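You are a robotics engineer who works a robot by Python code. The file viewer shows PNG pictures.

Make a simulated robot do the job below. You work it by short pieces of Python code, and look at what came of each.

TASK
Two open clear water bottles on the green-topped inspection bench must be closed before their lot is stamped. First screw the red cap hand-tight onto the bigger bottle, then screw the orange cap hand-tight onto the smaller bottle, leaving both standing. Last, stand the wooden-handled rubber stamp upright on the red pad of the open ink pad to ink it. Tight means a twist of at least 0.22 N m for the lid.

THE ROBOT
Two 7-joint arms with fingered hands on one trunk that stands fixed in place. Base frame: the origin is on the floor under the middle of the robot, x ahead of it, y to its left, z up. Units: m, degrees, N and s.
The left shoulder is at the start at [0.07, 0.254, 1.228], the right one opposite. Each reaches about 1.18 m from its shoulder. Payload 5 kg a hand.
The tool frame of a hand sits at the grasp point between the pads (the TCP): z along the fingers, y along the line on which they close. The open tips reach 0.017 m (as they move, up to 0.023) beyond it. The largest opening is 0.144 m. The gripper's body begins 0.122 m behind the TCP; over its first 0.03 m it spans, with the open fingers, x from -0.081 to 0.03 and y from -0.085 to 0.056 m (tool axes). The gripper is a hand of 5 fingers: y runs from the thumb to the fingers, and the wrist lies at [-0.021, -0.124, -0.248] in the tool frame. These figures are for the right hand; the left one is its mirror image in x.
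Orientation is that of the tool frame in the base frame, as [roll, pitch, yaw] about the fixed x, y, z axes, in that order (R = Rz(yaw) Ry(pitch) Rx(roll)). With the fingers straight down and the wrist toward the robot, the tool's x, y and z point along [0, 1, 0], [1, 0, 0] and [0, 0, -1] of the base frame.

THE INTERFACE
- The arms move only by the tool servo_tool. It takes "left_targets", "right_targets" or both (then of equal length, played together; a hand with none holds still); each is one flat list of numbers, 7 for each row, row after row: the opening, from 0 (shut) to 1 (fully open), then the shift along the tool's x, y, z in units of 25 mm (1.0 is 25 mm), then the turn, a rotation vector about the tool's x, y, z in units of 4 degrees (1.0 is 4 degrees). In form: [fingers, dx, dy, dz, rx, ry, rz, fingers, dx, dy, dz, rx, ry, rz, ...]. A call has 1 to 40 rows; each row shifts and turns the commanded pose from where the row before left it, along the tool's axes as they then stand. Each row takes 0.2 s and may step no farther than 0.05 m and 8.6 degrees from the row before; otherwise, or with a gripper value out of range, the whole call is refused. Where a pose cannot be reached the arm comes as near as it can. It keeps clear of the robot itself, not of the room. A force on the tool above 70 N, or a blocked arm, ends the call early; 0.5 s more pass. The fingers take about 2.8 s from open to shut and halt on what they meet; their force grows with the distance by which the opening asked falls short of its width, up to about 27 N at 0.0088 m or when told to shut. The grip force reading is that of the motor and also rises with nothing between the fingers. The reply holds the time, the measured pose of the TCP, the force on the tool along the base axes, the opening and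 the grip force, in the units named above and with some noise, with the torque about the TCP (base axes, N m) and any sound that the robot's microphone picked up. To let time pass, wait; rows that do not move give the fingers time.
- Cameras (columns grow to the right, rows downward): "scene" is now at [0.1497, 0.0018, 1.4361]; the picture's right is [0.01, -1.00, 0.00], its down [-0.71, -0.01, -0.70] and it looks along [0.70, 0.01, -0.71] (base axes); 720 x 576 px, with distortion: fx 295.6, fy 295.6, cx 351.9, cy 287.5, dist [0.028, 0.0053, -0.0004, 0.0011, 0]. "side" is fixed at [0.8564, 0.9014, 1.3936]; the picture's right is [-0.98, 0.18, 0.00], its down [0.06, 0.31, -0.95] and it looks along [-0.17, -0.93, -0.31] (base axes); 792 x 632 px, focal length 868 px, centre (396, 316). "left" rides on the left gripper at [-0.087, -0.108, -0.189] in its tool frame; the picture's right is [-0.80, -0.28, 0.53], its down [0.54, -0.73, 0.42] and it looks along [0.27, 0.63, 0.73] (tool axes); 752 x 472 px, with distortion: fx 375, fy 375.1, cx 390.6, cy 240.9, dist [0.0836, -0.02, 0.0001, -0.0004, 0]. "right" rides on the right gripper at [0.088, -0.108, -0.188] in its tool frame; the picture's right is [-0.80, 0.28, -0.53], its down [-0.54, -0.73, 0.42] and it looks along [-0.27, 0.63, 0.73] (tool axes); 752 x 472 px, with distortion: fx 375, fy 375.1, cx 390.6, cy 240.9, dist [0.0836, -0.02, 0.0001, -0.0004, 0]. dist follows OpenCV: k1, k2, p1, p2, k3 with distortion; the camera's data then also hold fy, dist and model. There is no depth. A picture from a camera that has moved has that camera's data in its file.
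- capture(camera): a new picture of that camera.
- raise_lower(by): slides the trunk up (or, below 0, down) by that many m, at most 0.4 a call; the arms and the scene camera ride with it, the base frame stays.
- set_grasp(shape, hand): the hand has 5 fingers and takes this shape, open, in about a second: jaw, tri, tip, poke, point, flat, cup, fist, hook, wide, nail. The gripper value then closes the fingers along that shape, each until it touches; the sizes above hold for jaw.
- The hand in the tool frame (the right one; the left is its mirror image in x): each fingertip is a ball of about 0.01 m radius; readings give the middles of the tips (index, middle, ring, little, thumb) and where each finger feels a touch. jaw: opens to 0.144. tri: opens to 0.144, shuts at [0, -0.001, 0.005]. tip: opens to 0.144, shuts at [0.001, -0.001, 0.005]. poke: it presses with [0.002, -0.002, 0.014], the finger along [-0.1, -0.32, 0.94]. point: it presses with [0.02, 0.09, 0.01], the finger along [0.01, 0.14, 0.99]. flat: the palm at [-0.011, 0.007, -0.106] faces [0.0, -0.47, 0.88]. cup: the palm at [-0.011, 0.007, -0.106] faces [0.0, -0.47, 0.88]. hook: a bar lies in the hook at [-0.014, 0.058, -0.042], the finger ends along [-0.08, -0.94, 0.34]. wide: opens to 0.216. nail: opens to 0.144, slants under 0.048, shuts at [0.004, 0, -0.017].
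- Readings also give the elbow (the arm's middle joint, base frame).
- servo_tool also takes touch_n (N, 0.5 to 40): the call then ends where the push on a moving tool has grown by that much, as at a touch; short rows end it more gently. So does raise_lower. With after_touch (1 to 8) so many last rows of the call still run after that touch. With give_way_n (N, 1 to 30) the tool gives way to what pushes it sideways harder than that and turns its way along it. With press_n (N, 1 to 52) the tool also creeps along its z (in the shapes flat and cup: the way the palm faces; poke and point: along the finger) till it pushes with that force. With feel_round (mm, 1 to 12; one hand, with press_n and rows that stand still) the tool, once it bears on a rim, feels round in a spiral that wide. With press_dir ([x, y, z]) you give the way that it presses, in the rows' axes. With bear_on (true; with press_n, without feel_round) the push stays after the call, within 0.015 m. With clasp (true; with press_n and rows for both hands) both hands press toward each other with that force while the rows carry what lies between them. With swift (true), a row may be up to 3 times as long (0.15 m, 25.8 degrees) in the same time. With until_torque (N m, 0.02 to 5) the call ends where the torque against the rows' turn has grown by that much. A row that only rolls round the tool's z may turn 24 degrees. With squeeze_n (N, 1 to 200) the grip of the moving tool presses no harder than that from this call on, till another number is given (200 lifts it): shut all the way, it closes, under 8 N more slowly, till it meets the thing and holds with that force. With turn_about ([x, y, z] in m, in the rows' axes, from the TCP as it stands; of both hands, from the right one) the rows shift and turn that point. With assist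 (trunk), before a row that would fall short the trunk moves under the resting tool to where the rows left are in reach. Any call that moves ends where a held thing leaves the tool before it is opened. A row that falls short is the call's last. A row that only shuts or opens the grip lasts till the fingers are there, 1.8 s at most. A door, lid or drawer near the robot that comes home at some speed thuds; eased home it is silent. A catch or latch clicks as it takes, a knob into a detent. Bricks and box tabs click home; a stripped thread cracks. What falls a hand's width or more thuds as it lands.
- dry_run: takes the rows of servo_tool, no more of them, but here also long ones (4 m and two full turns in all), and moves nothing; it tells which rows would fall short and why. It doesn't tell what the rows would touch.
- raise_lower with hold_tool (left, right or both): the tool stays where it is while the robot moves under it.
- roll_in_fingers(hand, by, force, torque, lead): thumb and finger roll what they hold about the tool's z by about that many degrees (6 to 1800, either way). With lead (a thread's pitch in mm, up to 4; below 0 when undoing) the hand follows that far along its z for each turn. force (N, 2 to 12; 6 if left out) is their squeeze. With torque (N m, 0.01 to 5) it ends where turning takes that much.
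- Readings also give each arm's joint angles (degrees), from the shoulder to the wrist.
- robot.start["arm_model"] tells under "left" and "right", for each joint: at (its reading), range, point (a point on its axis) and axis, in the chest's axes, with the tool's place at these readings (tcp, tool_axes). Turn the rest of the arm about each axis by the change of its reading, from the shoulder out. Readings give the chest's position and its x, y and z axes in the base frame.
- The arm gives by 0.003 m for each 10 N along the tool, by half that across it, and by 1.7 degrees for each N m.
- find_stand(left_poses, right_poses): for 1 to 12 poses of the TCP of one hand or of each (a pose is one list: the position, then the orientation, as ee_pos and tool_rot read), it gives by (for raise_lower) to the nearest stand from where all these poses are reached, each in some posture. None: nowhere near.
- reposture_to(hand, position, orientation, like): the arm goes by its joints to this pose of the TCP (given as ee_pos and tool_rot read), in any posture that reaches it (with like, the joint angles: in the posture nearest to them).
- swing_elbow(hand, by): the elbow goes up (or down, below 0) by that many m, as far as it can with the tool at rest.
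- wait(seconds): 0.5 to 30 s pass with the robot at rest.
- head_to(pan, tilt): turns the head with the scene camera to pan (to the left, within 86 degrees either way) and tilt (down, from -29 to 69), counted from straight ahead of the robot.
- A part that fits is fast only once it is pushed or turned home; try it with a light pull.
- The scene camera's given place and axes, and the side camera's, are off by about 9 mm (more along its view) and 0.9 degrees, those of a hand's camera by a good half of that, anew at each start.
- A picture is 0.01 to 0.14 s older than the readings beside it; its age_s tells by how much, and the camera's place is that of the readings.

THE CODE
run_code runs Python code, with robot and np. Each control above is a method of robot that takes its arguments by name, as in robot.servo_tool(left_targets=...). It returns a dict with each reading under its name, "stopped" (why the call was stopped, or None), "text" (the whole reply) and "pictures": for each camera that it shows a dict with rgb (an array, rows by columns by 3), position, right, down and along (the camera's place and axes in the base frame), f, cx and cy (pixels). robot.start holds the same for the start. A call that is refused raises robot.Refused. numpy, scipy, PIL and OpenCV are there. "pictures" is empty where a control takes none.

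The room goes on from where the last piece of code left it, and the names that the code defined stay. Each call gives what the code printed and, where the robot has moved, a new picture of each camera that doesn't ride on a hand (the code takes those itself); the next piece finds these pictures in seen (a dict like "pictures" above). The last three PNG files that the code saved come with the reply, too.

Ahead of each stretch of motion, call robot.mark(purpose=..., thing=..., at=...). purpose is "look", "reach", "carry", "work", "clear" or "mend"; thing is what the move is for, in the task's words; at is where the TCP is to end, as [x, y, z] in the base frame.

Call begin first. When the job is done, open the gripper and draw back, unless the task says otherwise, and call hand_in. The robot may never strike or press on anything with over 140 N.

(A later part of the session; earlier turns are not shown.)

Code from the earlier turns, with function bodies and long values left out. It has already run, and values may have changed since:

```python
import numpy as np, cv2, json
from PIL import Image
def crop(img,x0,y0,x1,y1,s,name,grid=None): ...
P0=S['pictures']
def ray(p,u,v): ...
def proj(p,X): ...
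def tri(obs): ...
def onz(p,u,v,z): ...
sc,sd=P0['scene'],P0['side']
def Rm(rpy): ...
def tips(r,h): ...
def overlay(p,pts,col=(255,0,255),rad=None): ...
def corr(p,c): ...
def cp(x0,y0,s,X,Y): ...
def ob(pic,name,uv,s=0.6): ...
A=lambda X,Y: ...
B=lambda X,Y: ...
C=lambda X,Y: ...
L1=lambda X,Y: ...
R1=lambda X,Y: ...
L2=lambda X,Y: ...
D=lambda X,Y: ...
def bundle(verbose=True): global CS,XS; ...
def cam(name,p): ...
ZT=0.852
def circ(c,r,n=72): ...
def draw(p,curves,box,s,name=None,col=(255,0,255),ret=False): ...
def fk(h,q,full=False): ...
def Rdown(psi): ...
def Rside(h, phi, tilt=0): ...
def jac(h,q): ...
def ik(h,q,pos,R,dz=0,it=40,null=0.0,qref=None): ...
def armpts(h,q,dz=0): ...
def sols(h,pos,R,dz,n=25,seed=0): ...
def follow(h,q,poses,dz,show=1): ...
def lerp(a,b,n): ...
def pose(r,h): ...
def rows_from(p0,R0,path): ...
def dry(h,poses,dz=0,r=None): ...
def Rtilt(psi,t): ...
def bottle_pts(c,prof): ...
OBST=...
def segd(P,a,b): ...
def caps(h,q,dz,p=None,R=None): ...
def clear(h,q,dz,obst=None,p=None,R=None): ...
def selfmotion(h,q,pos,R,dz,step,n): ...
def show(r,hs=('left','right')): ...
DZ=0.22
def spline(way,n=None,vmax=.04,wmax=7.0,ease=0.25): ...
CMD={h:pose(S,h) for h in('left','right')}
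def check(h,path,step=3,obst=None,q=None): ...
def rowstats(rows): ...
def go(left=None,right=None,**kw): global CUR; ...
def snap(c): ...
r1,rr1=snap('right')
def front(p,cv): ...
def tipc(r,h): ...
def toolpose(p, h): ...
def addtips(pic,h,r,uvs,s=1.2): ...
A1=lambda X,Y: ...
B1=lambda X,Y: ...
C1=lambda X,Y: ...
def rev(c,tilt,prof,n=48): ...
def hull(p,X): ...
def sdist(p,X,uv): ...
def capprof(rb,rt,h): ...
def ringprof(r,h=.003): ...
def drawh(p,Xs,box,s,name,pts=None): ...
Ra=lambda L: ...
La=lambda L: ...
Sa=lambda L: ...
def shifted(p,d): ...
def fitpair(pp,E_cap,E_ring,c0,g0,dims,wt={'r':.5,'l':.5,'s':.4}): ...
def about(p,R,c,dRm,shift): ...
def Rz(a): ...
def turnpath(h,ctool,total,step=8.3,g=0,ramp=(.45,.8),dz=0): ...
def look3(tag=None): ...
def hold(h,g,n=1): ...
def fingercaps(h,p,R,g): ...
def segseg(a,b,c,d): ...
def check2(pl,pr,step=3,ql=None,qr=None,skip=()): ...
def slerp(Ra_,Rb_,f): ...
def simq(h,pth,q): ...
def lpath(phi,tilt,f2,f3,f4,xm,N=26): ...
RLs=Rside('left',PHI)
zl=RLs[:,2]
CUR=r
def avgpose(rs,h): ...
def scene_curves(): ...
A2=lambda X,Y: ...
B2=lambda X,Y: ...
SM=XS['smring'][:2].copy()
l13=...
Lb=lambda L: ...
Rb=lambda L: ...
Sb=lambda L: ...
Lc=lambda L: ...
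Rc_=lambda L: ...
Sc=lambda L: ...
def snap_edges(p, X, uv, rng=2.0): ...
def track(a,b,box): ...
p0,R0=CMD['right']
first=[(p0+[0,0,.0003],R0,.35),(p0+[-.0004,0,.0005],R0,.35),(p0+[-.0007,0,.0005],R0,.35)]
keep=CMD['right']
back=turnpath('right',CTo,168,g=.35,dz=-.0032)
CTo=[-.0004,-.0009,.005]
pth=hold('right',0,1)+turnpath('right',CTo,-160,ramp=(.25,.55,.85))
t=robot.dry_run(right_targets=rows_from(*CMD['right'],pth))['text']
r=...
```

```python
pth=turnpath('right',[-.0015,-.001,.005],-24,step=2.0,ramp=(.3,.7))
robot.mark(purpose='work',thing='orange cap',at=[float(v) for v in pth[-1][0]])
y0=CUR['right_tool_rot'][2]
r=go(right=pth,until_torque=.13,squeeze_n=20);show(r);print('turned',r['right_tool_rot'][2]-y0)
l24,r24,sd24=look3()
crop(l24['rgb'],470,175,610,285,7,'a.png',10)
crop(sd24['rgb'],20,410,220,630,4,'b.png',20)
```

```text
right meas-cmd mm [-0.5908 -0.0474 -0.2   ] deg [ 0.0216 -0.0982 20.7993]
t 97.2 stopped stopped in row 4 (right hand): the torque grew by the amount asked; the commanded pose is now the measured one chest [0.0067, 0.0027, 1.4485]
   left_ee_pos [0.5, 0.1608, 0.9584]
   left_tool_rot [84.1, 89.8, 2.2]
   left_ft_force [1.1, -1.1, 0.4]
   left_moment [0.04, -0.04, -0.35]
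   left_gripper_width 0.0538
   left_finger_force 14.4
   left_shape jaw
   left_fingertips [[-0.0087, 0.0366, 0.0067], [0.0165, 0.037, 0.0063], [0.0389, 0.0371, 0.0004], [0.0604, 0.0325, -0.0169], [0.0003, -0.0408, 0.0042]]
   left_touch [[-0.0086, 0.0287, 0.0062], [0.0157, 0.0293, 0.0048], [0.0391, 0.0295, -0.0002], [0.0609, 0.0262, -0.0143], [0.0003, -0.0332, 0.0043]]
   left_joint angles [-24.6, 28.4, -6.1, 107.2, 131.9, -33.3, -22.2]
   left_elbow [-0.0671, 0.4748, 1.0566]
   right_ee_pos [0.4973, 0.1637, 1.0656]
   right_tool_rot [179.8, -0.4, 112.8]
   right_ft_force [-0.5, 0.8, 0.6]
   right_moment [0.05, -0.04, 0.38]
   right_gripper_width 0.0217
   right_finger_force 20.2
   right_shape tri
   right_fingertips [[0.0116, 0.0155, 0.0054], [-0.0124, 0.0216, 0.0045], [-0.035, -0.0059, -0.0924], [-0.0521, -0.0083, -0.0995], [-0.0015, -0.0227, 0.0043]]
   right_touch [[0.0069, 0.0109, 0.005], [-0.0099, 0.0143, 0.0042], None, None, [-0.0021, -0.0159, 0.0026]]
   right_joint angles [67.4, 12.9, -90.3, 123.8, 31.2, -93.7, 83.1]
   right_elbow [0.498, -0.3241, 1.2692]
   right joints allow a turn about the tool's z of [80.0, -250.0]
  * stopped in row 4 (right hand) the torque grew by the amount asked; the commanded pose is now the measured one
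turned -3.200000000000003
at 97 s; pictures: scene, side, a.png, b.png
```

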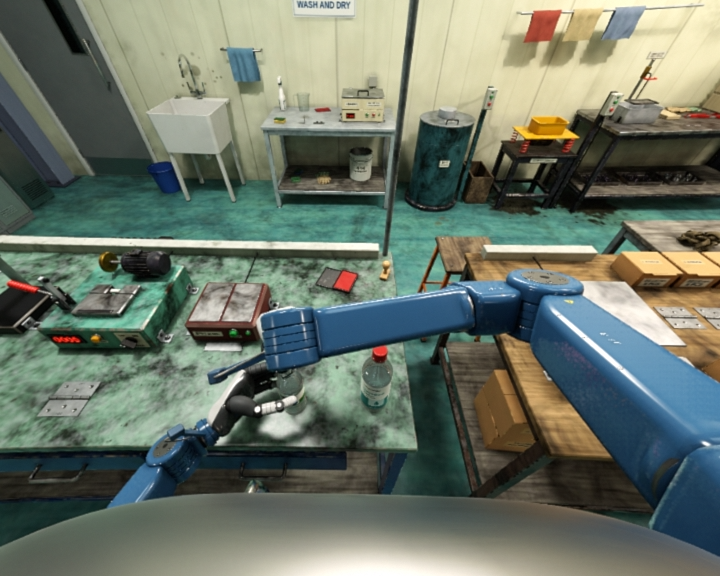

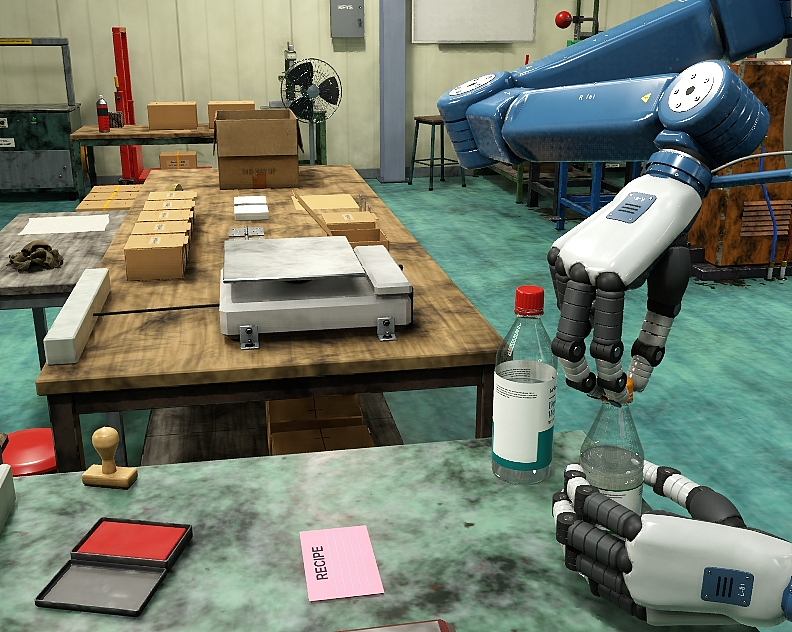

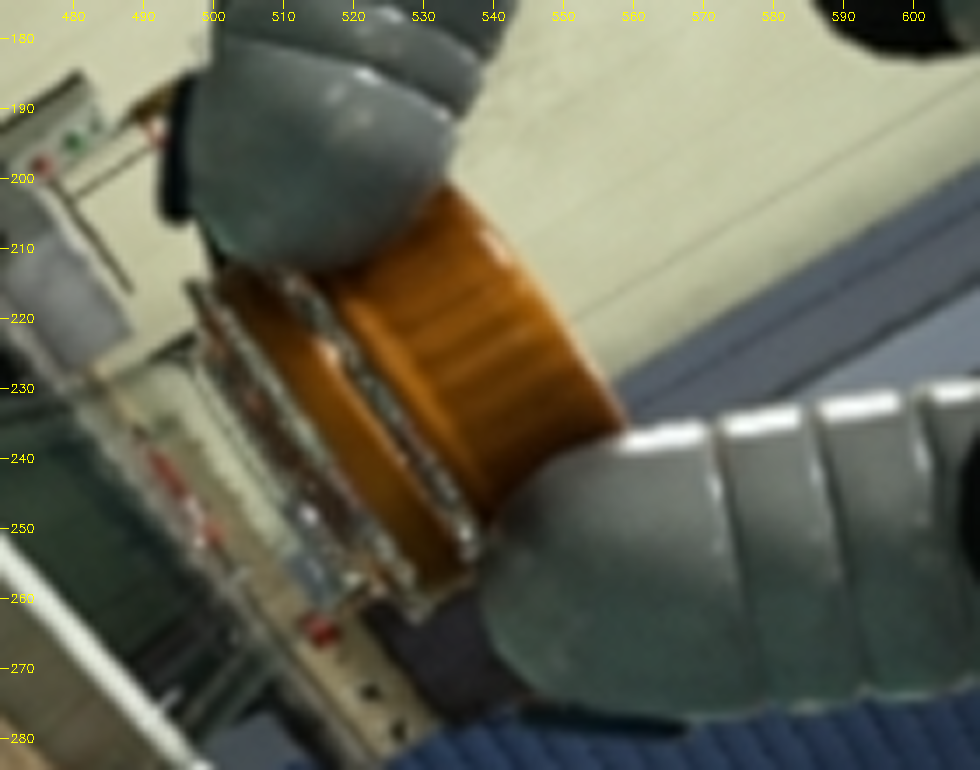

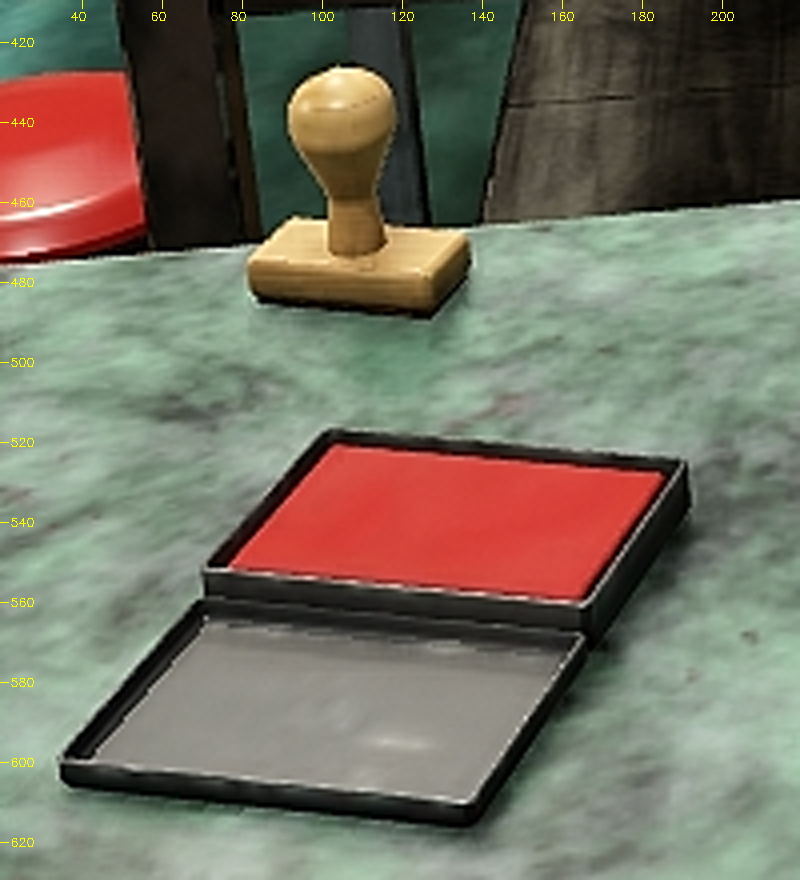

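```python
sdc=cam('side',sd);lc=cam('left',P0['left']);rc=cam('right',P0['right'])
np.set_printoptions(precision=4)
for n,o in {'near-left':[(sdc,*C(430,277)),(lc,*L1(907,355)),(rc,*R1(942,566))],'far-left':[(sdc,*C(250,263)),(lc,*L1(826,212))],'near-right':[(sdc,*C(470,235)),(lc,*L1(1040,296)),(rc,*R1(996,618))],'far-right':[(sdc,*C(292,219)),(rc,*R1(1118,541))]}.items(): print(n,*tri(o))
PAD=np.mean([XS[k] for k in('pa','pb','pc','pd')],0);d=(XS['pa']-XS['pd']+XS['pb']-XS['pc'])/2;print('pad',PAD,np.degrees(np.arctan2(d[1],d[0])),np.linalg.norm(d),np.linalg.norm(XS['pa']-XS['pb']))
KB=XS['knob'];print(KB)
def sph(c,r): 
    return np.vstack([circ(c+[0,0,r*np.sin(a)],r*np.cos(a),25) for a in np.linspace(-1.5,1.5,15)])
def box(c,L,W,hd,z0,z1):
    R=Rz(hd);return np.array([[*(c[:2]+(R@[sx*L/2,sy*W/2,0])[:2]),z] for sx in(-1,1) for sy in(-1,1) for z in(z0,z1)])
Xs=[sph(KB,.016),box(KB,.056,.030,-21,.852,.868)]
ims=[drawh(sdc,Xs,(70,415,150,495),7,None),drawh(lc,Xs,(680,45,752,125),7,None),drawh(rc,Xs,(230,175,310,255),7,None)]
Image.fromarray(np.hstack(ims)).save('a.png')
ims=[drawh(cam('right',r1),Xs,(480,40,560,120),7,None),drawh(cam('left',l13),Xs,(360,160,440,240),7,None)]
Image.fromarray(np.hstack(ims)).save('b.png')
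```

```text
near-left [ 1.0082 -0.0974  0.8647] [0.0011, 0.0016, 0.001]
far-left [ 1.0644 -0.1163  0.8662] [0.0003, 0.0003]
near-right [ 0.9998 -0.1235  0.8663] [0.0011, 0.001, 0.0002]
far-right [ 1.056  -0.1434  0.8667] [0.0007, 0.0007]
pad [0.9887 0.0377 0.8632] -18.63479072309774 0.0994364521011818 0.06248001200308067
[ 1.0327 -0.121   0.911 ]
at 97 s; pictures: a.png, b.png
```

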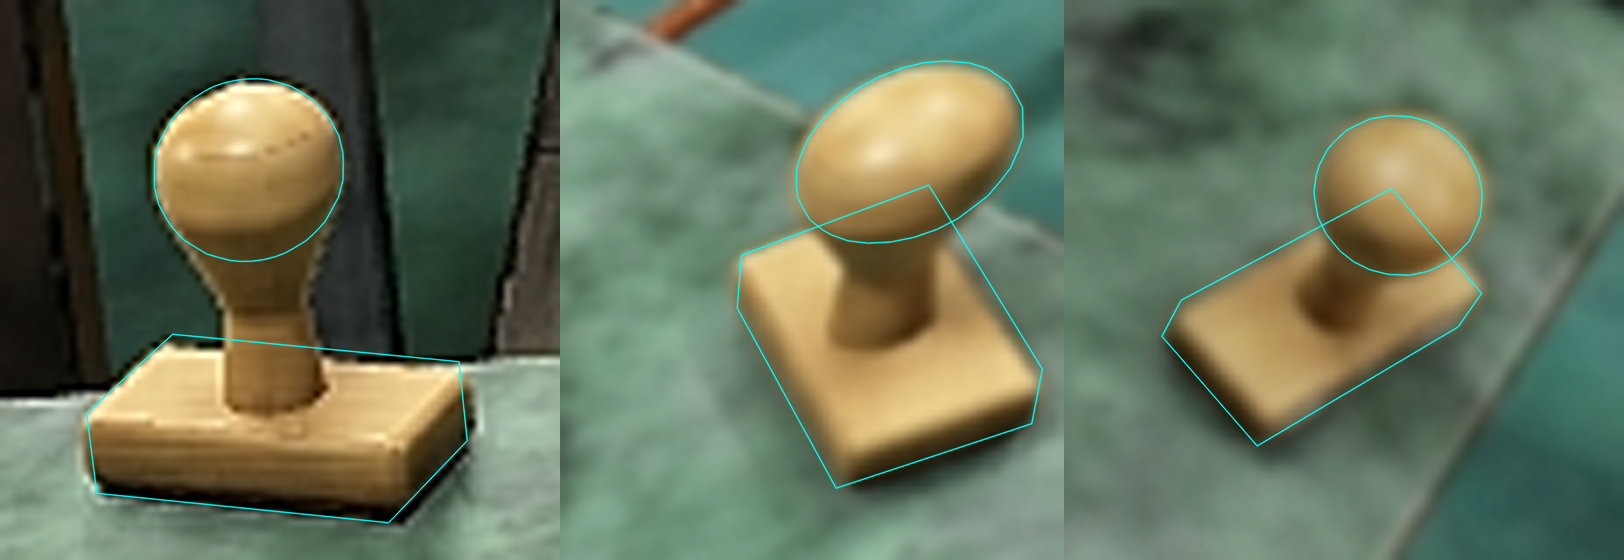

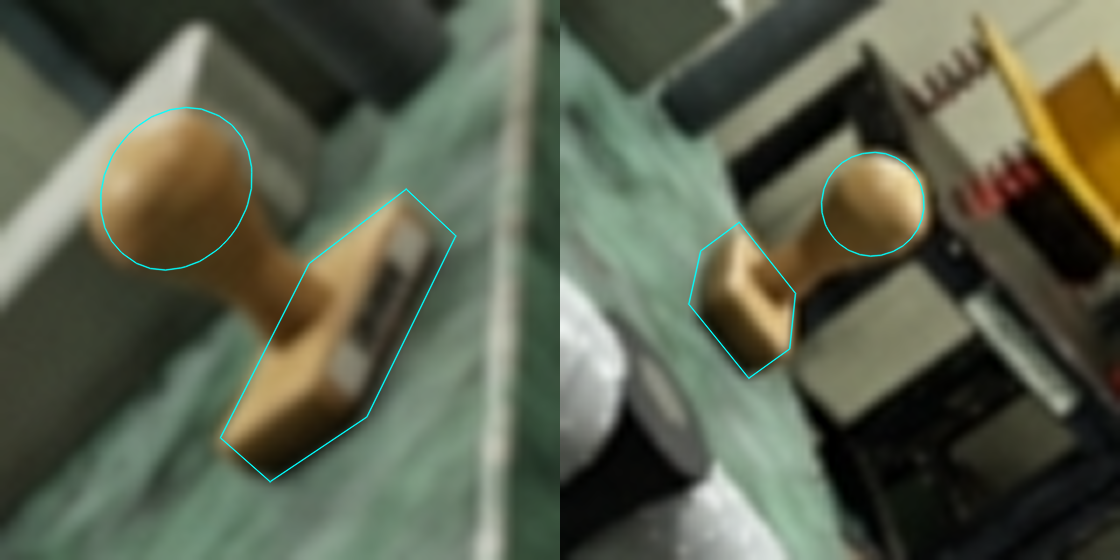

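```python
np.set_printoptions(precision=3)
OBST['small']=bottle_pts(SM,[(ZT,.032),(.985,.032),(1.042,.016),(1.066,.016)])
OBST['pole']=np.vstack([circ([1.165,-.132,z],.014,9) for z in np.arange(.852,1.5,.02)])
OBST['bar']=np.array([[1.14,y,z] for y in np.arange(-.1,.4,.015) for z in(.86,.897)])
KB=np.array([1.0325,-.1208,.911]);RS=Rtilt(5,12);GS=KB-RS@np.array([-.0005,-.0005,.002]);HS=GS-.06*RS[:,2]
pR,RR=CMD['right'];pL,RL=CMD['left']
wr=[(pR,RR,.4),(pR+[.003,0,.04],RR,.42),([.60,.135,1.145],slerp(RR,RS,.25),.44),([.86,-.03,1.10],slerp(RR,RS,.75),.44),(HS+[-.02,.008,.035],slerp(RR,RS,.97),.44),(HS,RS,.44)]
pr_=[(pR,RR,.4)]*3+spline(wr,vmax=.038)
n=len(pr_);LE=np.array([*SM,.958])-.17*zl+[0,0,.04]
wl=[(pL,RL,.8),(pL-.07*zl+[0,0,.004],RL,1),(LE,RLs,1)]
pl_=[(pL,RL,0)]*2+[(pL,RL,.8)]*4+spline(wl,n=11);pl_+=[pl_[-1]]*(n-len(pl_))
print(rowstats(rows_from(*CMD['left'],pl_)),rowstats(rows_from(*CMD['right'],pr_)))
qq=check2(pl_,pr_,2)
PS=np.array([PAD[0],PAD[1],0])+(GS-[KB[0],KB[1],0])+[0,0,PAD[2]-ZT]
rest=spline([(HS,RS,.44),(GS,RS,.36)],n=3)+spline([(GS,RS,0),(GS+[-.003,.01,.035],RS,0),(PS+[.003,-.015,.03],RS,0),(PS,RS,0)],n=8)
qq2=check2([pl_[-1]]*len(rest),rest,2,qq['left'],qq['right']);print(armpts('right',qq2['right'],DZ)[3])
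print(robot.dry_run(left_targets=rows_from(*CMD['left'],pl_+[pl_[-1]]*len(rest)),right_targets=rows_from(*CMD['right'],pr_+rest))['text'])
```

```text
(24, np.float64(0.0206439637168173), np.float64(9.364856653636512e-15)) (24, np.float64(0.03736217324986942), np.float64(2.2111708708241737))
 0 | l [0.499 0.163 0.958] g0.00 q[-25  28  -6 108 132 -32 -22] e0.000 -0.011 th/small low 0.025 | r [0.497 0.164 1.066] g0.40 q[ 68  13 -90 123  32 -93  83] e0.000 0.011 th/small low 0.196 | LR 0.069 ('f0', 'f0')
 2 | l [0.499 0.163 0.958] g0.80 q[-25  28  -6 108 132 -32 -22] e0.000 0.020 th/small low 0.025 | r [0.497 0.164 1.066] g0.40 q[ 68  13 -90 123  32 -93  83] e0.000 0.011 th/small low 0.196 | LR 0.072 ('f0', 'f1')
 4 | l [0.499 0.163 0.958] g0.80 q[-25  28  -6 108 132 -32 -22] e0.000 0.020 th/small low 0.025 | r [0.499 0.164 1.099] g0.42 q[ 70  13 -87 124  35 -95  82] e0.000 0.029 th/small low 0.229 | LR 0.104 ('f0', 'f1')
 6 | l [0.498 0.168 0.958] g0.82 q[-25  28  -5 108 132 -32 -22] e0.000 0.022 th/small low 0.025 | r [0.554 0.15  1.138] g0.44 q[ 73  15 -83 121  38 -94  79] e0.000 0.062 th/small low 0.268 | LR 0.144 ('f0', 'f0')
 8 | l [0.493 0.2   0.959] g0.94 q[-27  29  -2 107 134 -35 -23] e0.000 0.039 th/small low 0.026 | r [0.624 0.125 1.145] g0.44 q[ 74  18 -82 117  37 -90  76] e0.000 0.103 th/small low 0.273 | LR 0.169 ('f0', 'th')
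10 | l [0.485 0.241 0.963] g1.00 q[-28  31   2 106 137 -39 -23] e0.000 0.064 th/small low 0.030 | r [0.689 0.088 1.139] g0.44 q[ 74  22 -82 112  36 -85  73] e0.000 0.161 th/small low 0.265 | LR 0.222 ('f0', 'th')
12 | l [0.478 0.28  0.973] g1.00 q[-30  33   6 105 139 -42 -22] e0.000 0.094 th/small low 0.040 | r [0.75  0.046 1.128] g0.44 q[ 74  26 -81 107  35 -78  69] e0.000 0.184 th2/big low 0.254 | LR 0.298 ('f0', 'th')
14 | l [0.471 0.316 0.989] g1.00 q[-32  35  10 105 141 -44 -21] e0.000 0.125 f1/small low 0.056 | r [0.81  0.004 1.114] g0.44 q[ 73  28 -81 100  35 -72  65] e0.000 0.210 palm/big low 0.239 | LR 0.367 ('f0', 'cam')
16 | l [0.467 0.333 0.998] g1.00 q[-33  35  12 105 142 -45 -21] e0.000 0.140 f1/small low 0.065 | r [ 0.87  -0.036  1.097] g0.44 q[ 73  29 -81  92  35 -65  61] e0.000 0.210 p3/pole low 0.221 | LR 0.388 ('upper', 'upper')
18 | l [0.467 0.333 0.998] g1.00 q[-33  35  12 105 142 -45 -21] e0.000 0.140 f1/small low 0.065 | r [ 0.928 -0.073  1.068] g0.44 q[ 72  28 -81  82  35 -57  58] e0.000 0.150 p3/pole low 0.191 | LR 0.388 ('upper', 'upper')
20 | l [0.467 0.333 0.998] g1.00 q[-33  35  12 105 142 -45 -21] e0.000 0.140 f1/small low 0.065 | r [ 0.982 -0.104  1.026] g0.44 q[ 70  25 -81  70  35 -49  55] e0.000 0.099 p2/pole low 0.149 | LR 0.388 ('upper', 'upper')
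22 | l [0.467 0.333 0.998] g1.00 q[-33  35  12 105 142 -45 -21] e0.000 0.140 f1/small low 0.065 | r [ 1.015 -0.12   0.981] g0.44 q[ 68  21 -82  58  35 -42  52] e0.000 0.069 p1/pole low 0.104 | LR 0.388 ('upper', 'upper')
23 | l [0.467 0.333 0.998] g1.00 q[-33  35  12 105 142 -45 -21] e0.000 0.140 f1/small low 0.065 | r [ 1.02  -0.121  0.972] g0.44 q[ 68  20 -82  56  35 -41  52] e0.000 0.064 p1/pole low 0.094 | LR 0.388 ('upper', 'upper')
 0 | l [0.467 0.333 0.998] g1.00 q[-33  35  12 105 142 -45 -21] e0.000 0.140 f1/small low 0.065 | r [ 1.023 -0.121  0.956] g0.42 q[ 67  19 -82  54  35 -39  51] e0.000 0.062 p1/pole low 0.079 | LR 0.388 ('upper', 'upper')
 2 | l [0.467 0.333 0.998] g1.00 q[-33  35  12 105 142 -45 -21] e0.000 0.140 f1/small low 0.065 | r [ 1.033 -0.12   0.913] g0.36 q[ 65  15 -83  45  36 -34  50] e0.000 0.055 p1/pole low 0.036 | LR 0.388 ('upper', 'upper')
 4 | l [0.467 0.333 0.998] g1.00 q[-33  35  12 105 142 -45 -21] e0.000 0.140 f1/small low 0.065 | r [ 1.03  -0.113  0.945] g0.00 q[ 67  17 -82  50  36 -37  51] e0.000 0.067 palm/pole low 0.074 | LR 0.388 ('upper', 'upper')
 6 | l [0.467 0.333 0.998] g1.00 q[-33  35  12 105 142 -45 -21] e0.000 0.140 f1/small low 0.065 | r [ 1.01  -0.045  0.953] g0.00 q[ 67  14 -82  53  30 -43  57] e0.000 0.096 p3/pole low 0.082 | LR 0.388 ('upper', 'upper')
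 8 | l [0.467 0.333 0.998] g1.00 q[-33  35  12 105 142 -45 -21] e0.000 0.140 f1/small low 0.065 | r [0.991 0.025 0.954] g0.00 q[ 67   9 -83  53  27 -47  61] e0.000 0.134 f1/bar low 0.083 | LR 0.342 ('f0', 'cam')
10 | l [0.467 0.333 0.998] g1.00 q[-33  35  12 105 142 -45 -21] e0.000 0.140 f1/small low 0.065 | r [0.989 0.038 0.924] g0.00 q[ 65   6 -83  49  25 -44  62] e0.000 0.121 fore/big low 0.053 | LR 0.323 ('f0', 'cam')
[ 0.497 -0.267  1.252]
every row is in reach
left fingertips at the last pose, as now bent (base frame): [[0.507, 0.332, 1.006], [0.508, 0.332, 0.982], [0.508, 0.338, 0.959], [0.501, 0.354, 0.937], [0.431, 0.322, 0.998]]
right fingertips at the last pose, as now bent (base frame): [[1.001, 0.047, 0.921], [1.009, 0.022, 0.923], [0.964, -0.003, 1.013], [0.962, -0.021, 1.019], [0.965, 0.031, 0.915]]
at 97 s; pictures: scene, side
```

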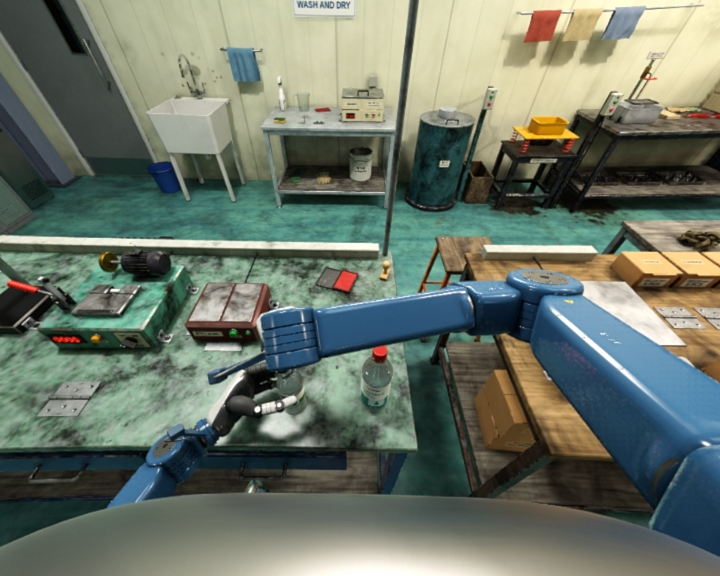

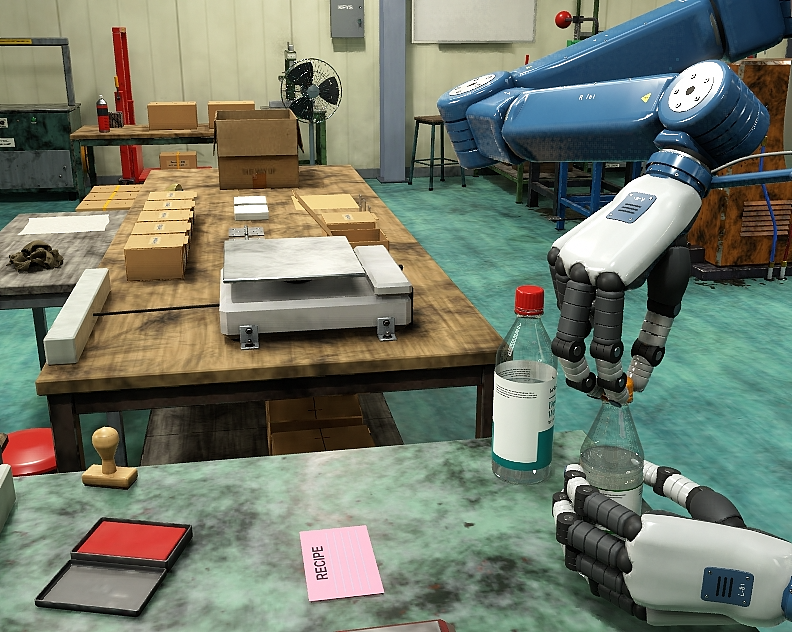

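```python
CMD['left']=pose(CUR,'left');pL,RL=CMD['left'];zl2=RL[:,2]
wl=[(pL,RL,.8),(pL-.07*zl2+[0,0,.004],RL,1),(pL-.17*zl2+[0,0,.04],RL,1)]
pl_=[(pL,RL,0)]*2+[(pL,RL,.8)]*4+spline(wl,n=11);pl_+=[pl_[-1]]*(len(pr_)-len(pl_))
robot.mark(purpose='reach',thing='rubber stamp',at=[float(v) for v in HS])
r=go(pl_,pr_);show(r)
l25,r25,sd25=look3()
Xs=[sph(KB,.016),box(KB,.058,.028,-18.7,.852,.8665)]
p=cam('right',r25);im=drawh(p,Xs,(200,180,520,440),4,None)
for q in (proj(p,tips(CUR,'right'))-[200,180]+.5)*4: cv2.circle(im,(int(q[0]),int(q[1])),3,(255,0,255),1)
Image.fromarray(im).save('a.png')
crop(l25['rgb'],480,230,700,400,6,'b.png',20)
crop(sd25['rgb'],470,270,680,600,4,'c.png',20)
```

```text
left meas-cmd mm [-2.047  0.296 -0.639] deg [0.053 0.121 0.6  ]
right meas-cmd mm [-1.702 -6.617 -0.549] deg [-0.224  0.283 -0.601]
t 105.1 stopped None chest [0.0068, 0.0013, 1.4469]
   left_ee_pos [0.474, 0.3294, 0.9977]
   left_tool_rot [119.7, 89.9, 38.4]
   left_ft_force [-0.3, -1.2, 0.0]
   left_moment [0.02, 0.03, 0.03]
   left_gripper_width 0.1372
   left_finger_force 0.0
   left_shape jaw
   left_fingertips [[-0.0095, 0.0804, 0.0043], [0.0152, 0.0815, 0.0064], [0.0386, 0.0828, 0.0005], [0.0607, 0.079, -0.0257], [-0.0003, -0.0825, 0.0022]]
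   left_joint angles [-32.5, 35.8, 11.1, 104.7, 141.6, -46.2, -20.3]
   left_elbow [-0.1001, 0.5324, 1.1106]
   left joints allow a turn about the tool's z of [150.0, -200.0]
   right_ee_pos [1.0184, -0.128, 0.9712]
   right_tool_rot [168.3, 0.2, 94.4]
   right_ft_force [-0.3, 0.4, 0.0]
   right_moment [-0.05, 0.03, -0.01]
   right_gripper_width 0.0622
   right_finger_force 0.1
   right_shape tri
   right_fingertips [[0.0112, 0.0414, 0.0049], [-0.0129, 0.0406, 0.005], [-0.0351, -0.01, -0.0787], [-0.0519, -0.0123, -0.0876], [0.0006, -0.0428, 0.0039]]
   right_joint angles [68.1, 21.6, -82.3, 58.8, 34.6, -41.8, 53.5]
   right_elbow [0.4864, -0.3929, 1.2853]
   right joints allow a turn about the tool's z of [70.0, -20.0]
at 105 s; pictures: scene, side, a.png, b.png, c.png
```

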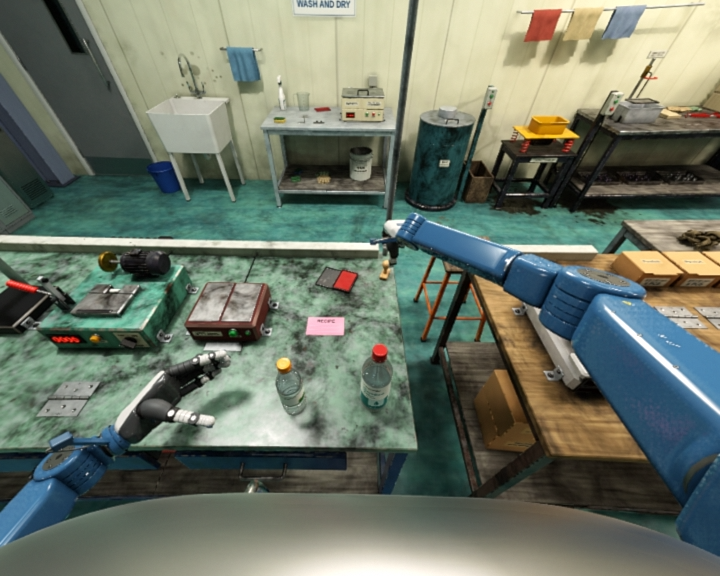

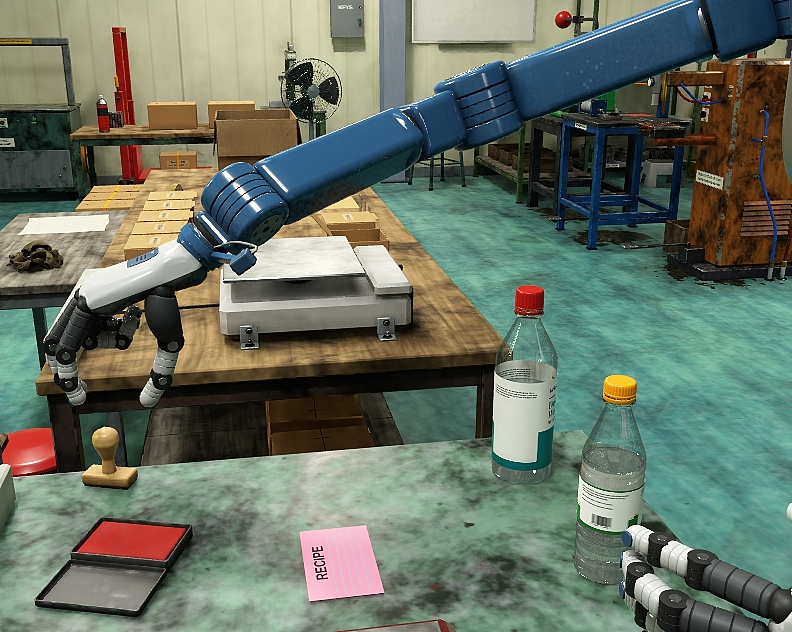

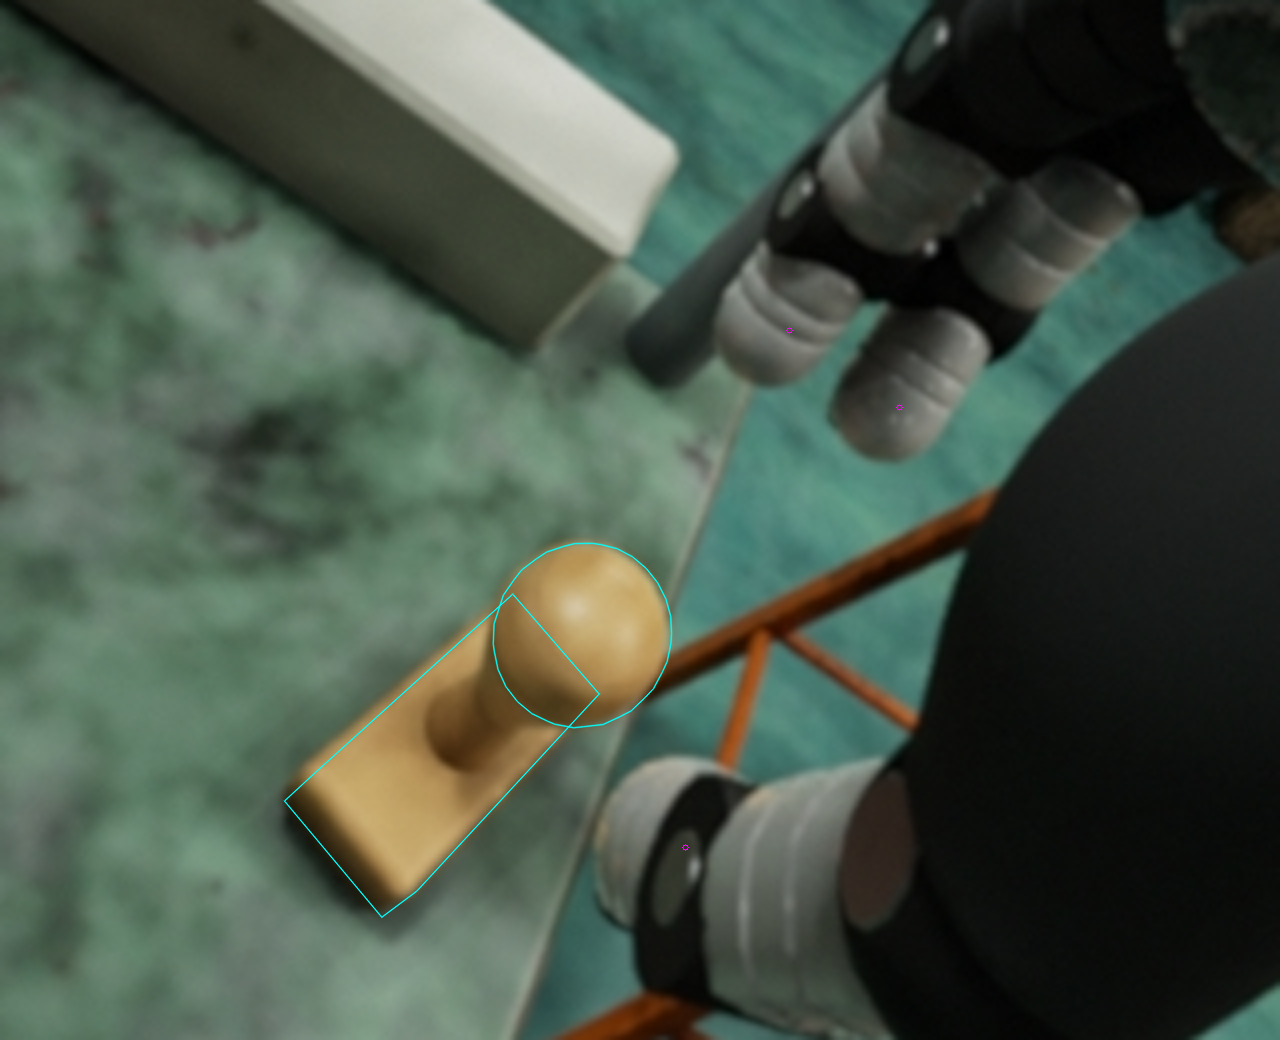

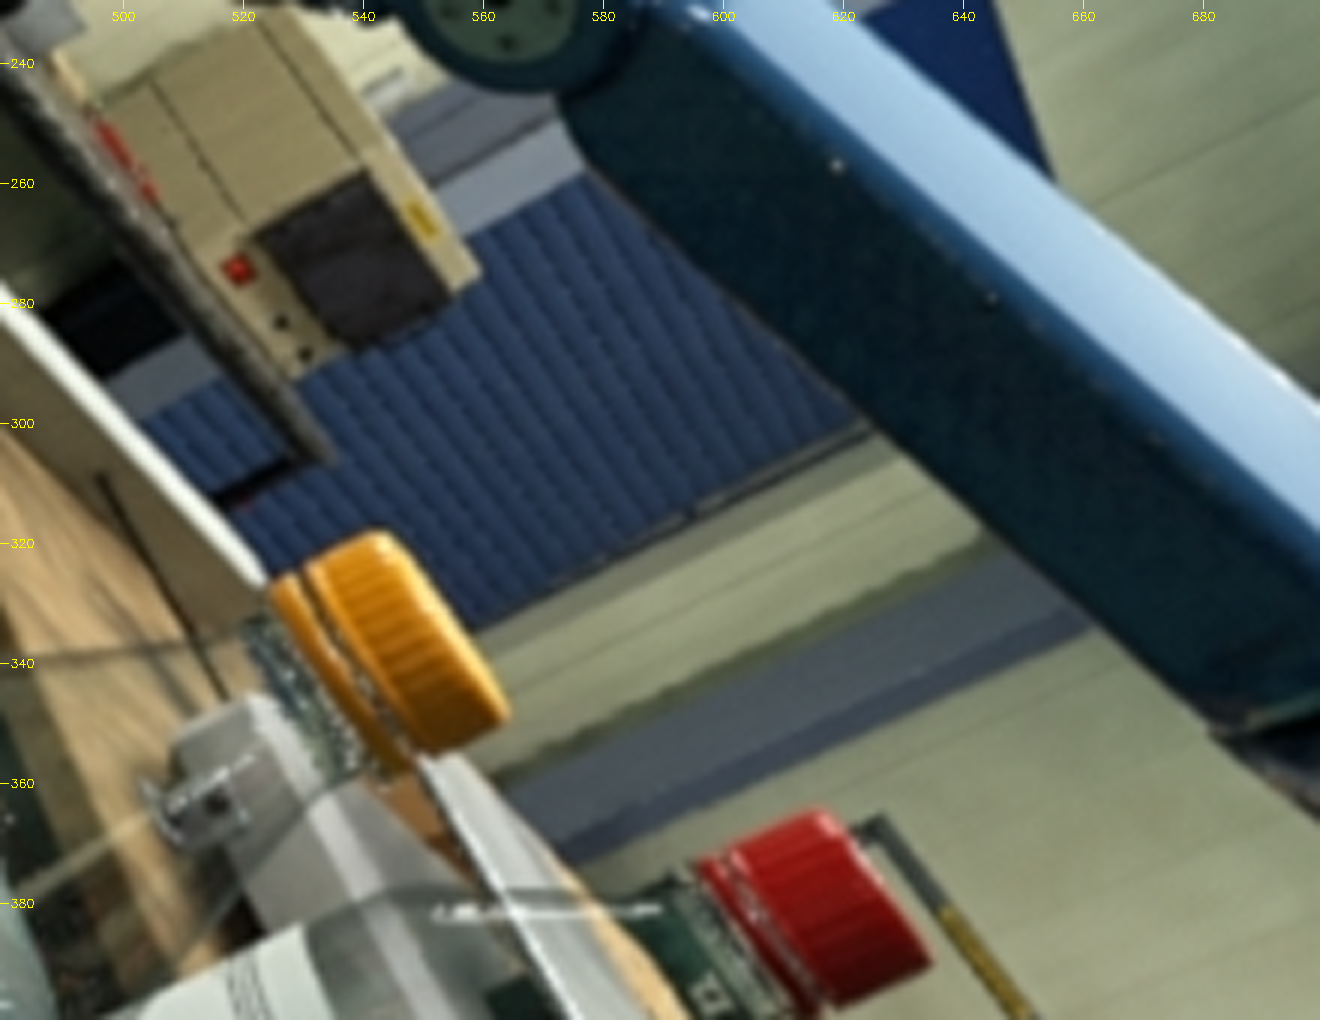

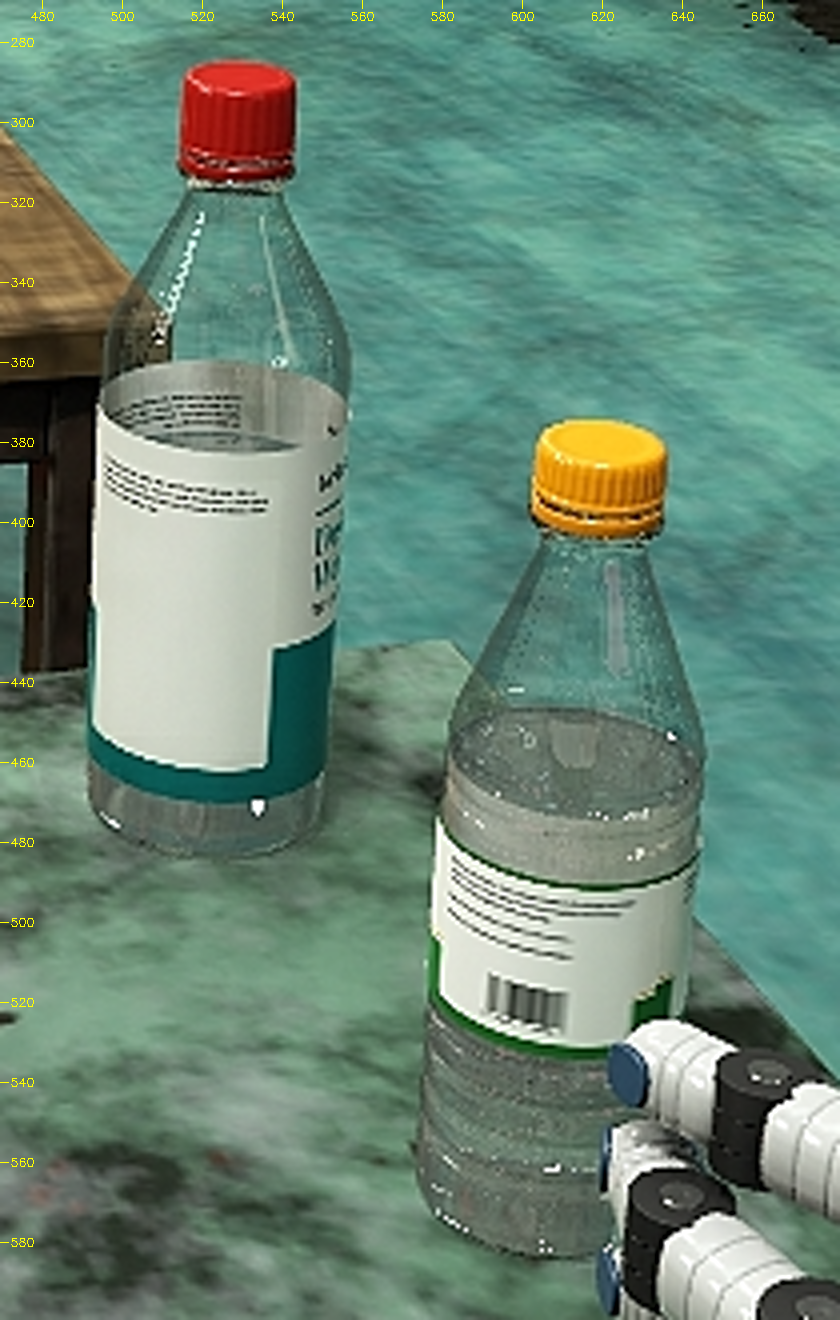

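```python
tp=toolpose(r25,'right');print(tp[0],CUR['right_ee_pos'])
CMD['right']=pose(CUR,'right')
p0,R0=CMD['right']
dn=spline([(p0,R0,.44),(GS-.035*RS[:,2],RS,.42),(GS,RS,.38)],n=7)
robot.mark(purpose='reach',thing='rubber stamp',at=[float(v) for v in GS])
r=go(right=dn);show(r,['right'])
l26,r26,sd26=look3()
p=cam('right',r26);im=drawh(p,Xs,(240,200,480,420),4,None)
for q in (proj(p,tips(CUR,'right'))-[240,200]+.5)*4: cv2.circle(im,(int(q[0]),int(q[1])),3,(255,0,255),1)
Image.fromarray(im).save('a.png')
crop(sd26['rgb'],40,380,180,500,7,'b.png',20)
```

```text
[ 1.017 -0.127  0.97 ] [1.0184, -0.128, 0.9712]
right meas-cmd mm [-1.129  1.096 -1.16 ] deg [ 0.424 -0.264 -0.101]
t 107.1 stopped None chest [0.0068, 0.0014, 1.447]
   right_ee_pos [1.0314, -0.1192, 0.9119]
   right_tool_rot [167.7, -0.4, 94.9]
   right_ft_force [-0.3, -0.7, 0.3]
   right_moment [-0.01, -0.04, -0.01]
   right_gripper_width 0.0562
   right_finger_force 0.1
   right_shape tri
   right_fingertips [[0.0127, 0.0367, 0.0062], [-0.0138, 0.0383, 0.0045], [-0.0351, -0.01, -0.0787], [-0.0521, -0.0124, -0.0878], [0.0003, -0.0391, 0.0045]]
   right_joint angles [64.9, 16.4, -81.6, 48.1, 33.5, -34.6, 51.4]
   right_elbow [0.4885, -0.3513, 1.2586]
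   right joints allow a turn about the tool's z of [60.0, -10.0]
at 107 s; pictures: scene, side, a.png, b.png
```

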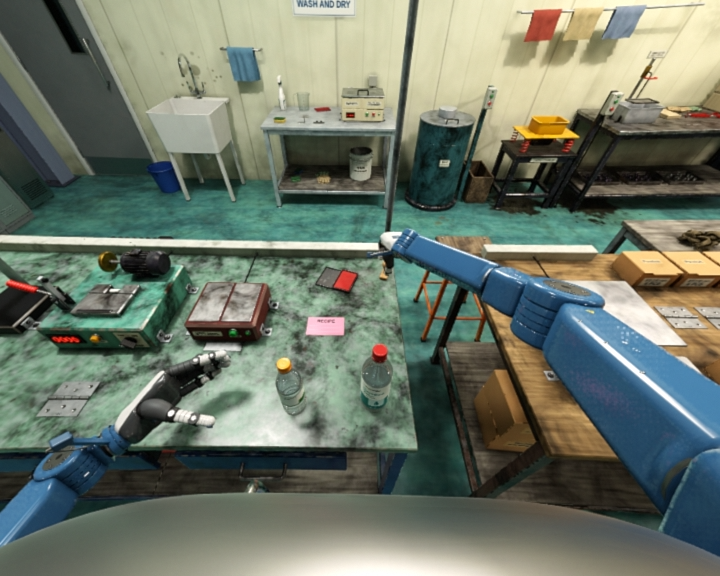

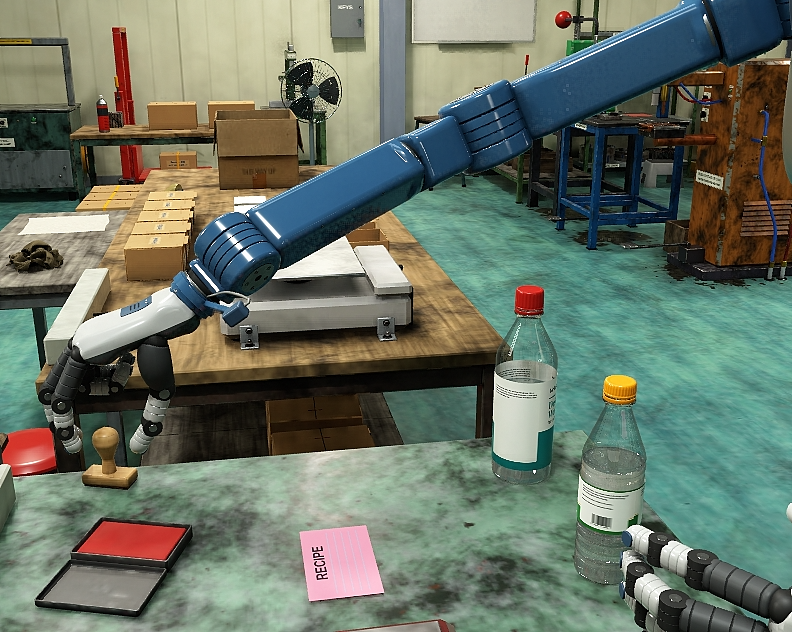

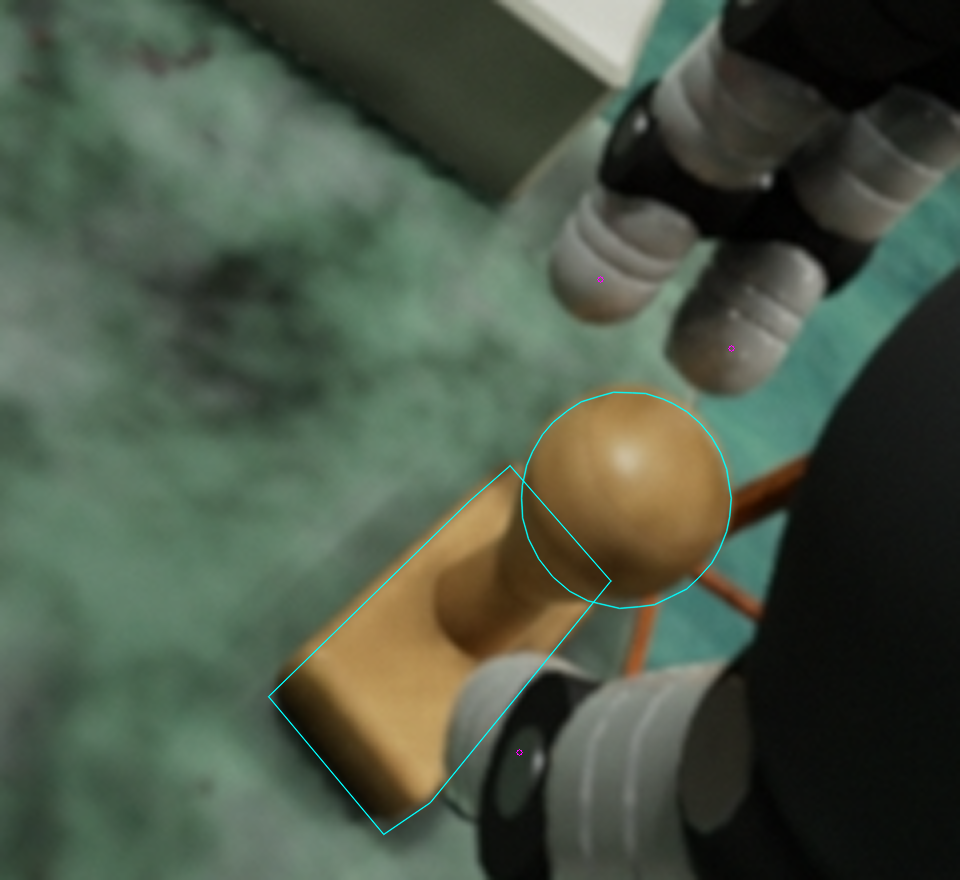

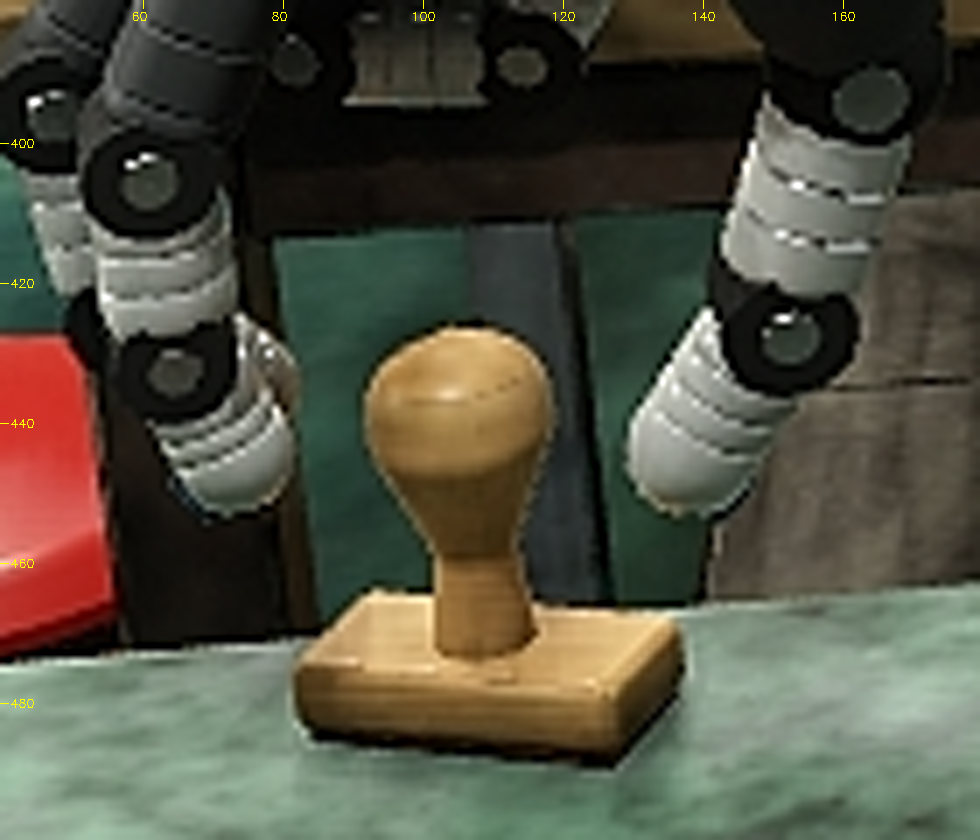

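```python
p0,R0=CMD['right'];p1=p0+[.0008,-.0005,.0015]
r=go(right=[(p1,R0,.3),(p1,R0,0),(p1,R0,0),(p1,R0,0)],squeeze_n=8);show(r,['right'])
l27,r27,sd27=look3()
p=cam('right',r27);im=drawh(p,Xs,(240,200,480,420),4,None)
Image.fromarray(im).save('a.png')
drawh(cam('side',sd27),Xs,(40,380,180,500),7,'b.png');
```

```text
right meas-cmd mm [-1.829  2.096  0.24 ] deg [ 0.424 -0.264 -0.101]
t 111.9 stopped None chest [0.0068, 0.0014, 1.447]
   right_ee_pos [1.0315, -0.1187, 0.9148]
   right_tool_rot [167.7, -0.4, 94.9]
   right_ft_force [0.8, 0.2, 0.8]
   right_mean force [0.21, 0.09, 0.28]
   right_moment [0.03, -0.04, -0.01]
   right_gripper_width 0.0242
   right_finger_force 5.0
   right_shape tri
   right_fingertips [[0.0122, 0.0195, 0.0052], [-0.0123, 0.0229, 0.0051], [-0.0351, -0.0094, -0.0862], [-0.0503, -0.0111, -0.0952], [0.0006, -0.0234, 0.0042]]
   right_touch [[0.0075, 0.0132, 0.0059], [-0.009, 0.0156, 0.0059], None, None, [-0.0004, -0.0138, 0.0033]]
   right_joint angles [64.9, 16.4, -81.6, 48.2, 33.3, -34.7, 51.6]
   right_elbow [0.4887, -0.3512, 1.2568]
   right joints allow a turn about the tool's z of [60.0, -10.0]
at 112 s; pictures: scene, side, a.png, b.png
```

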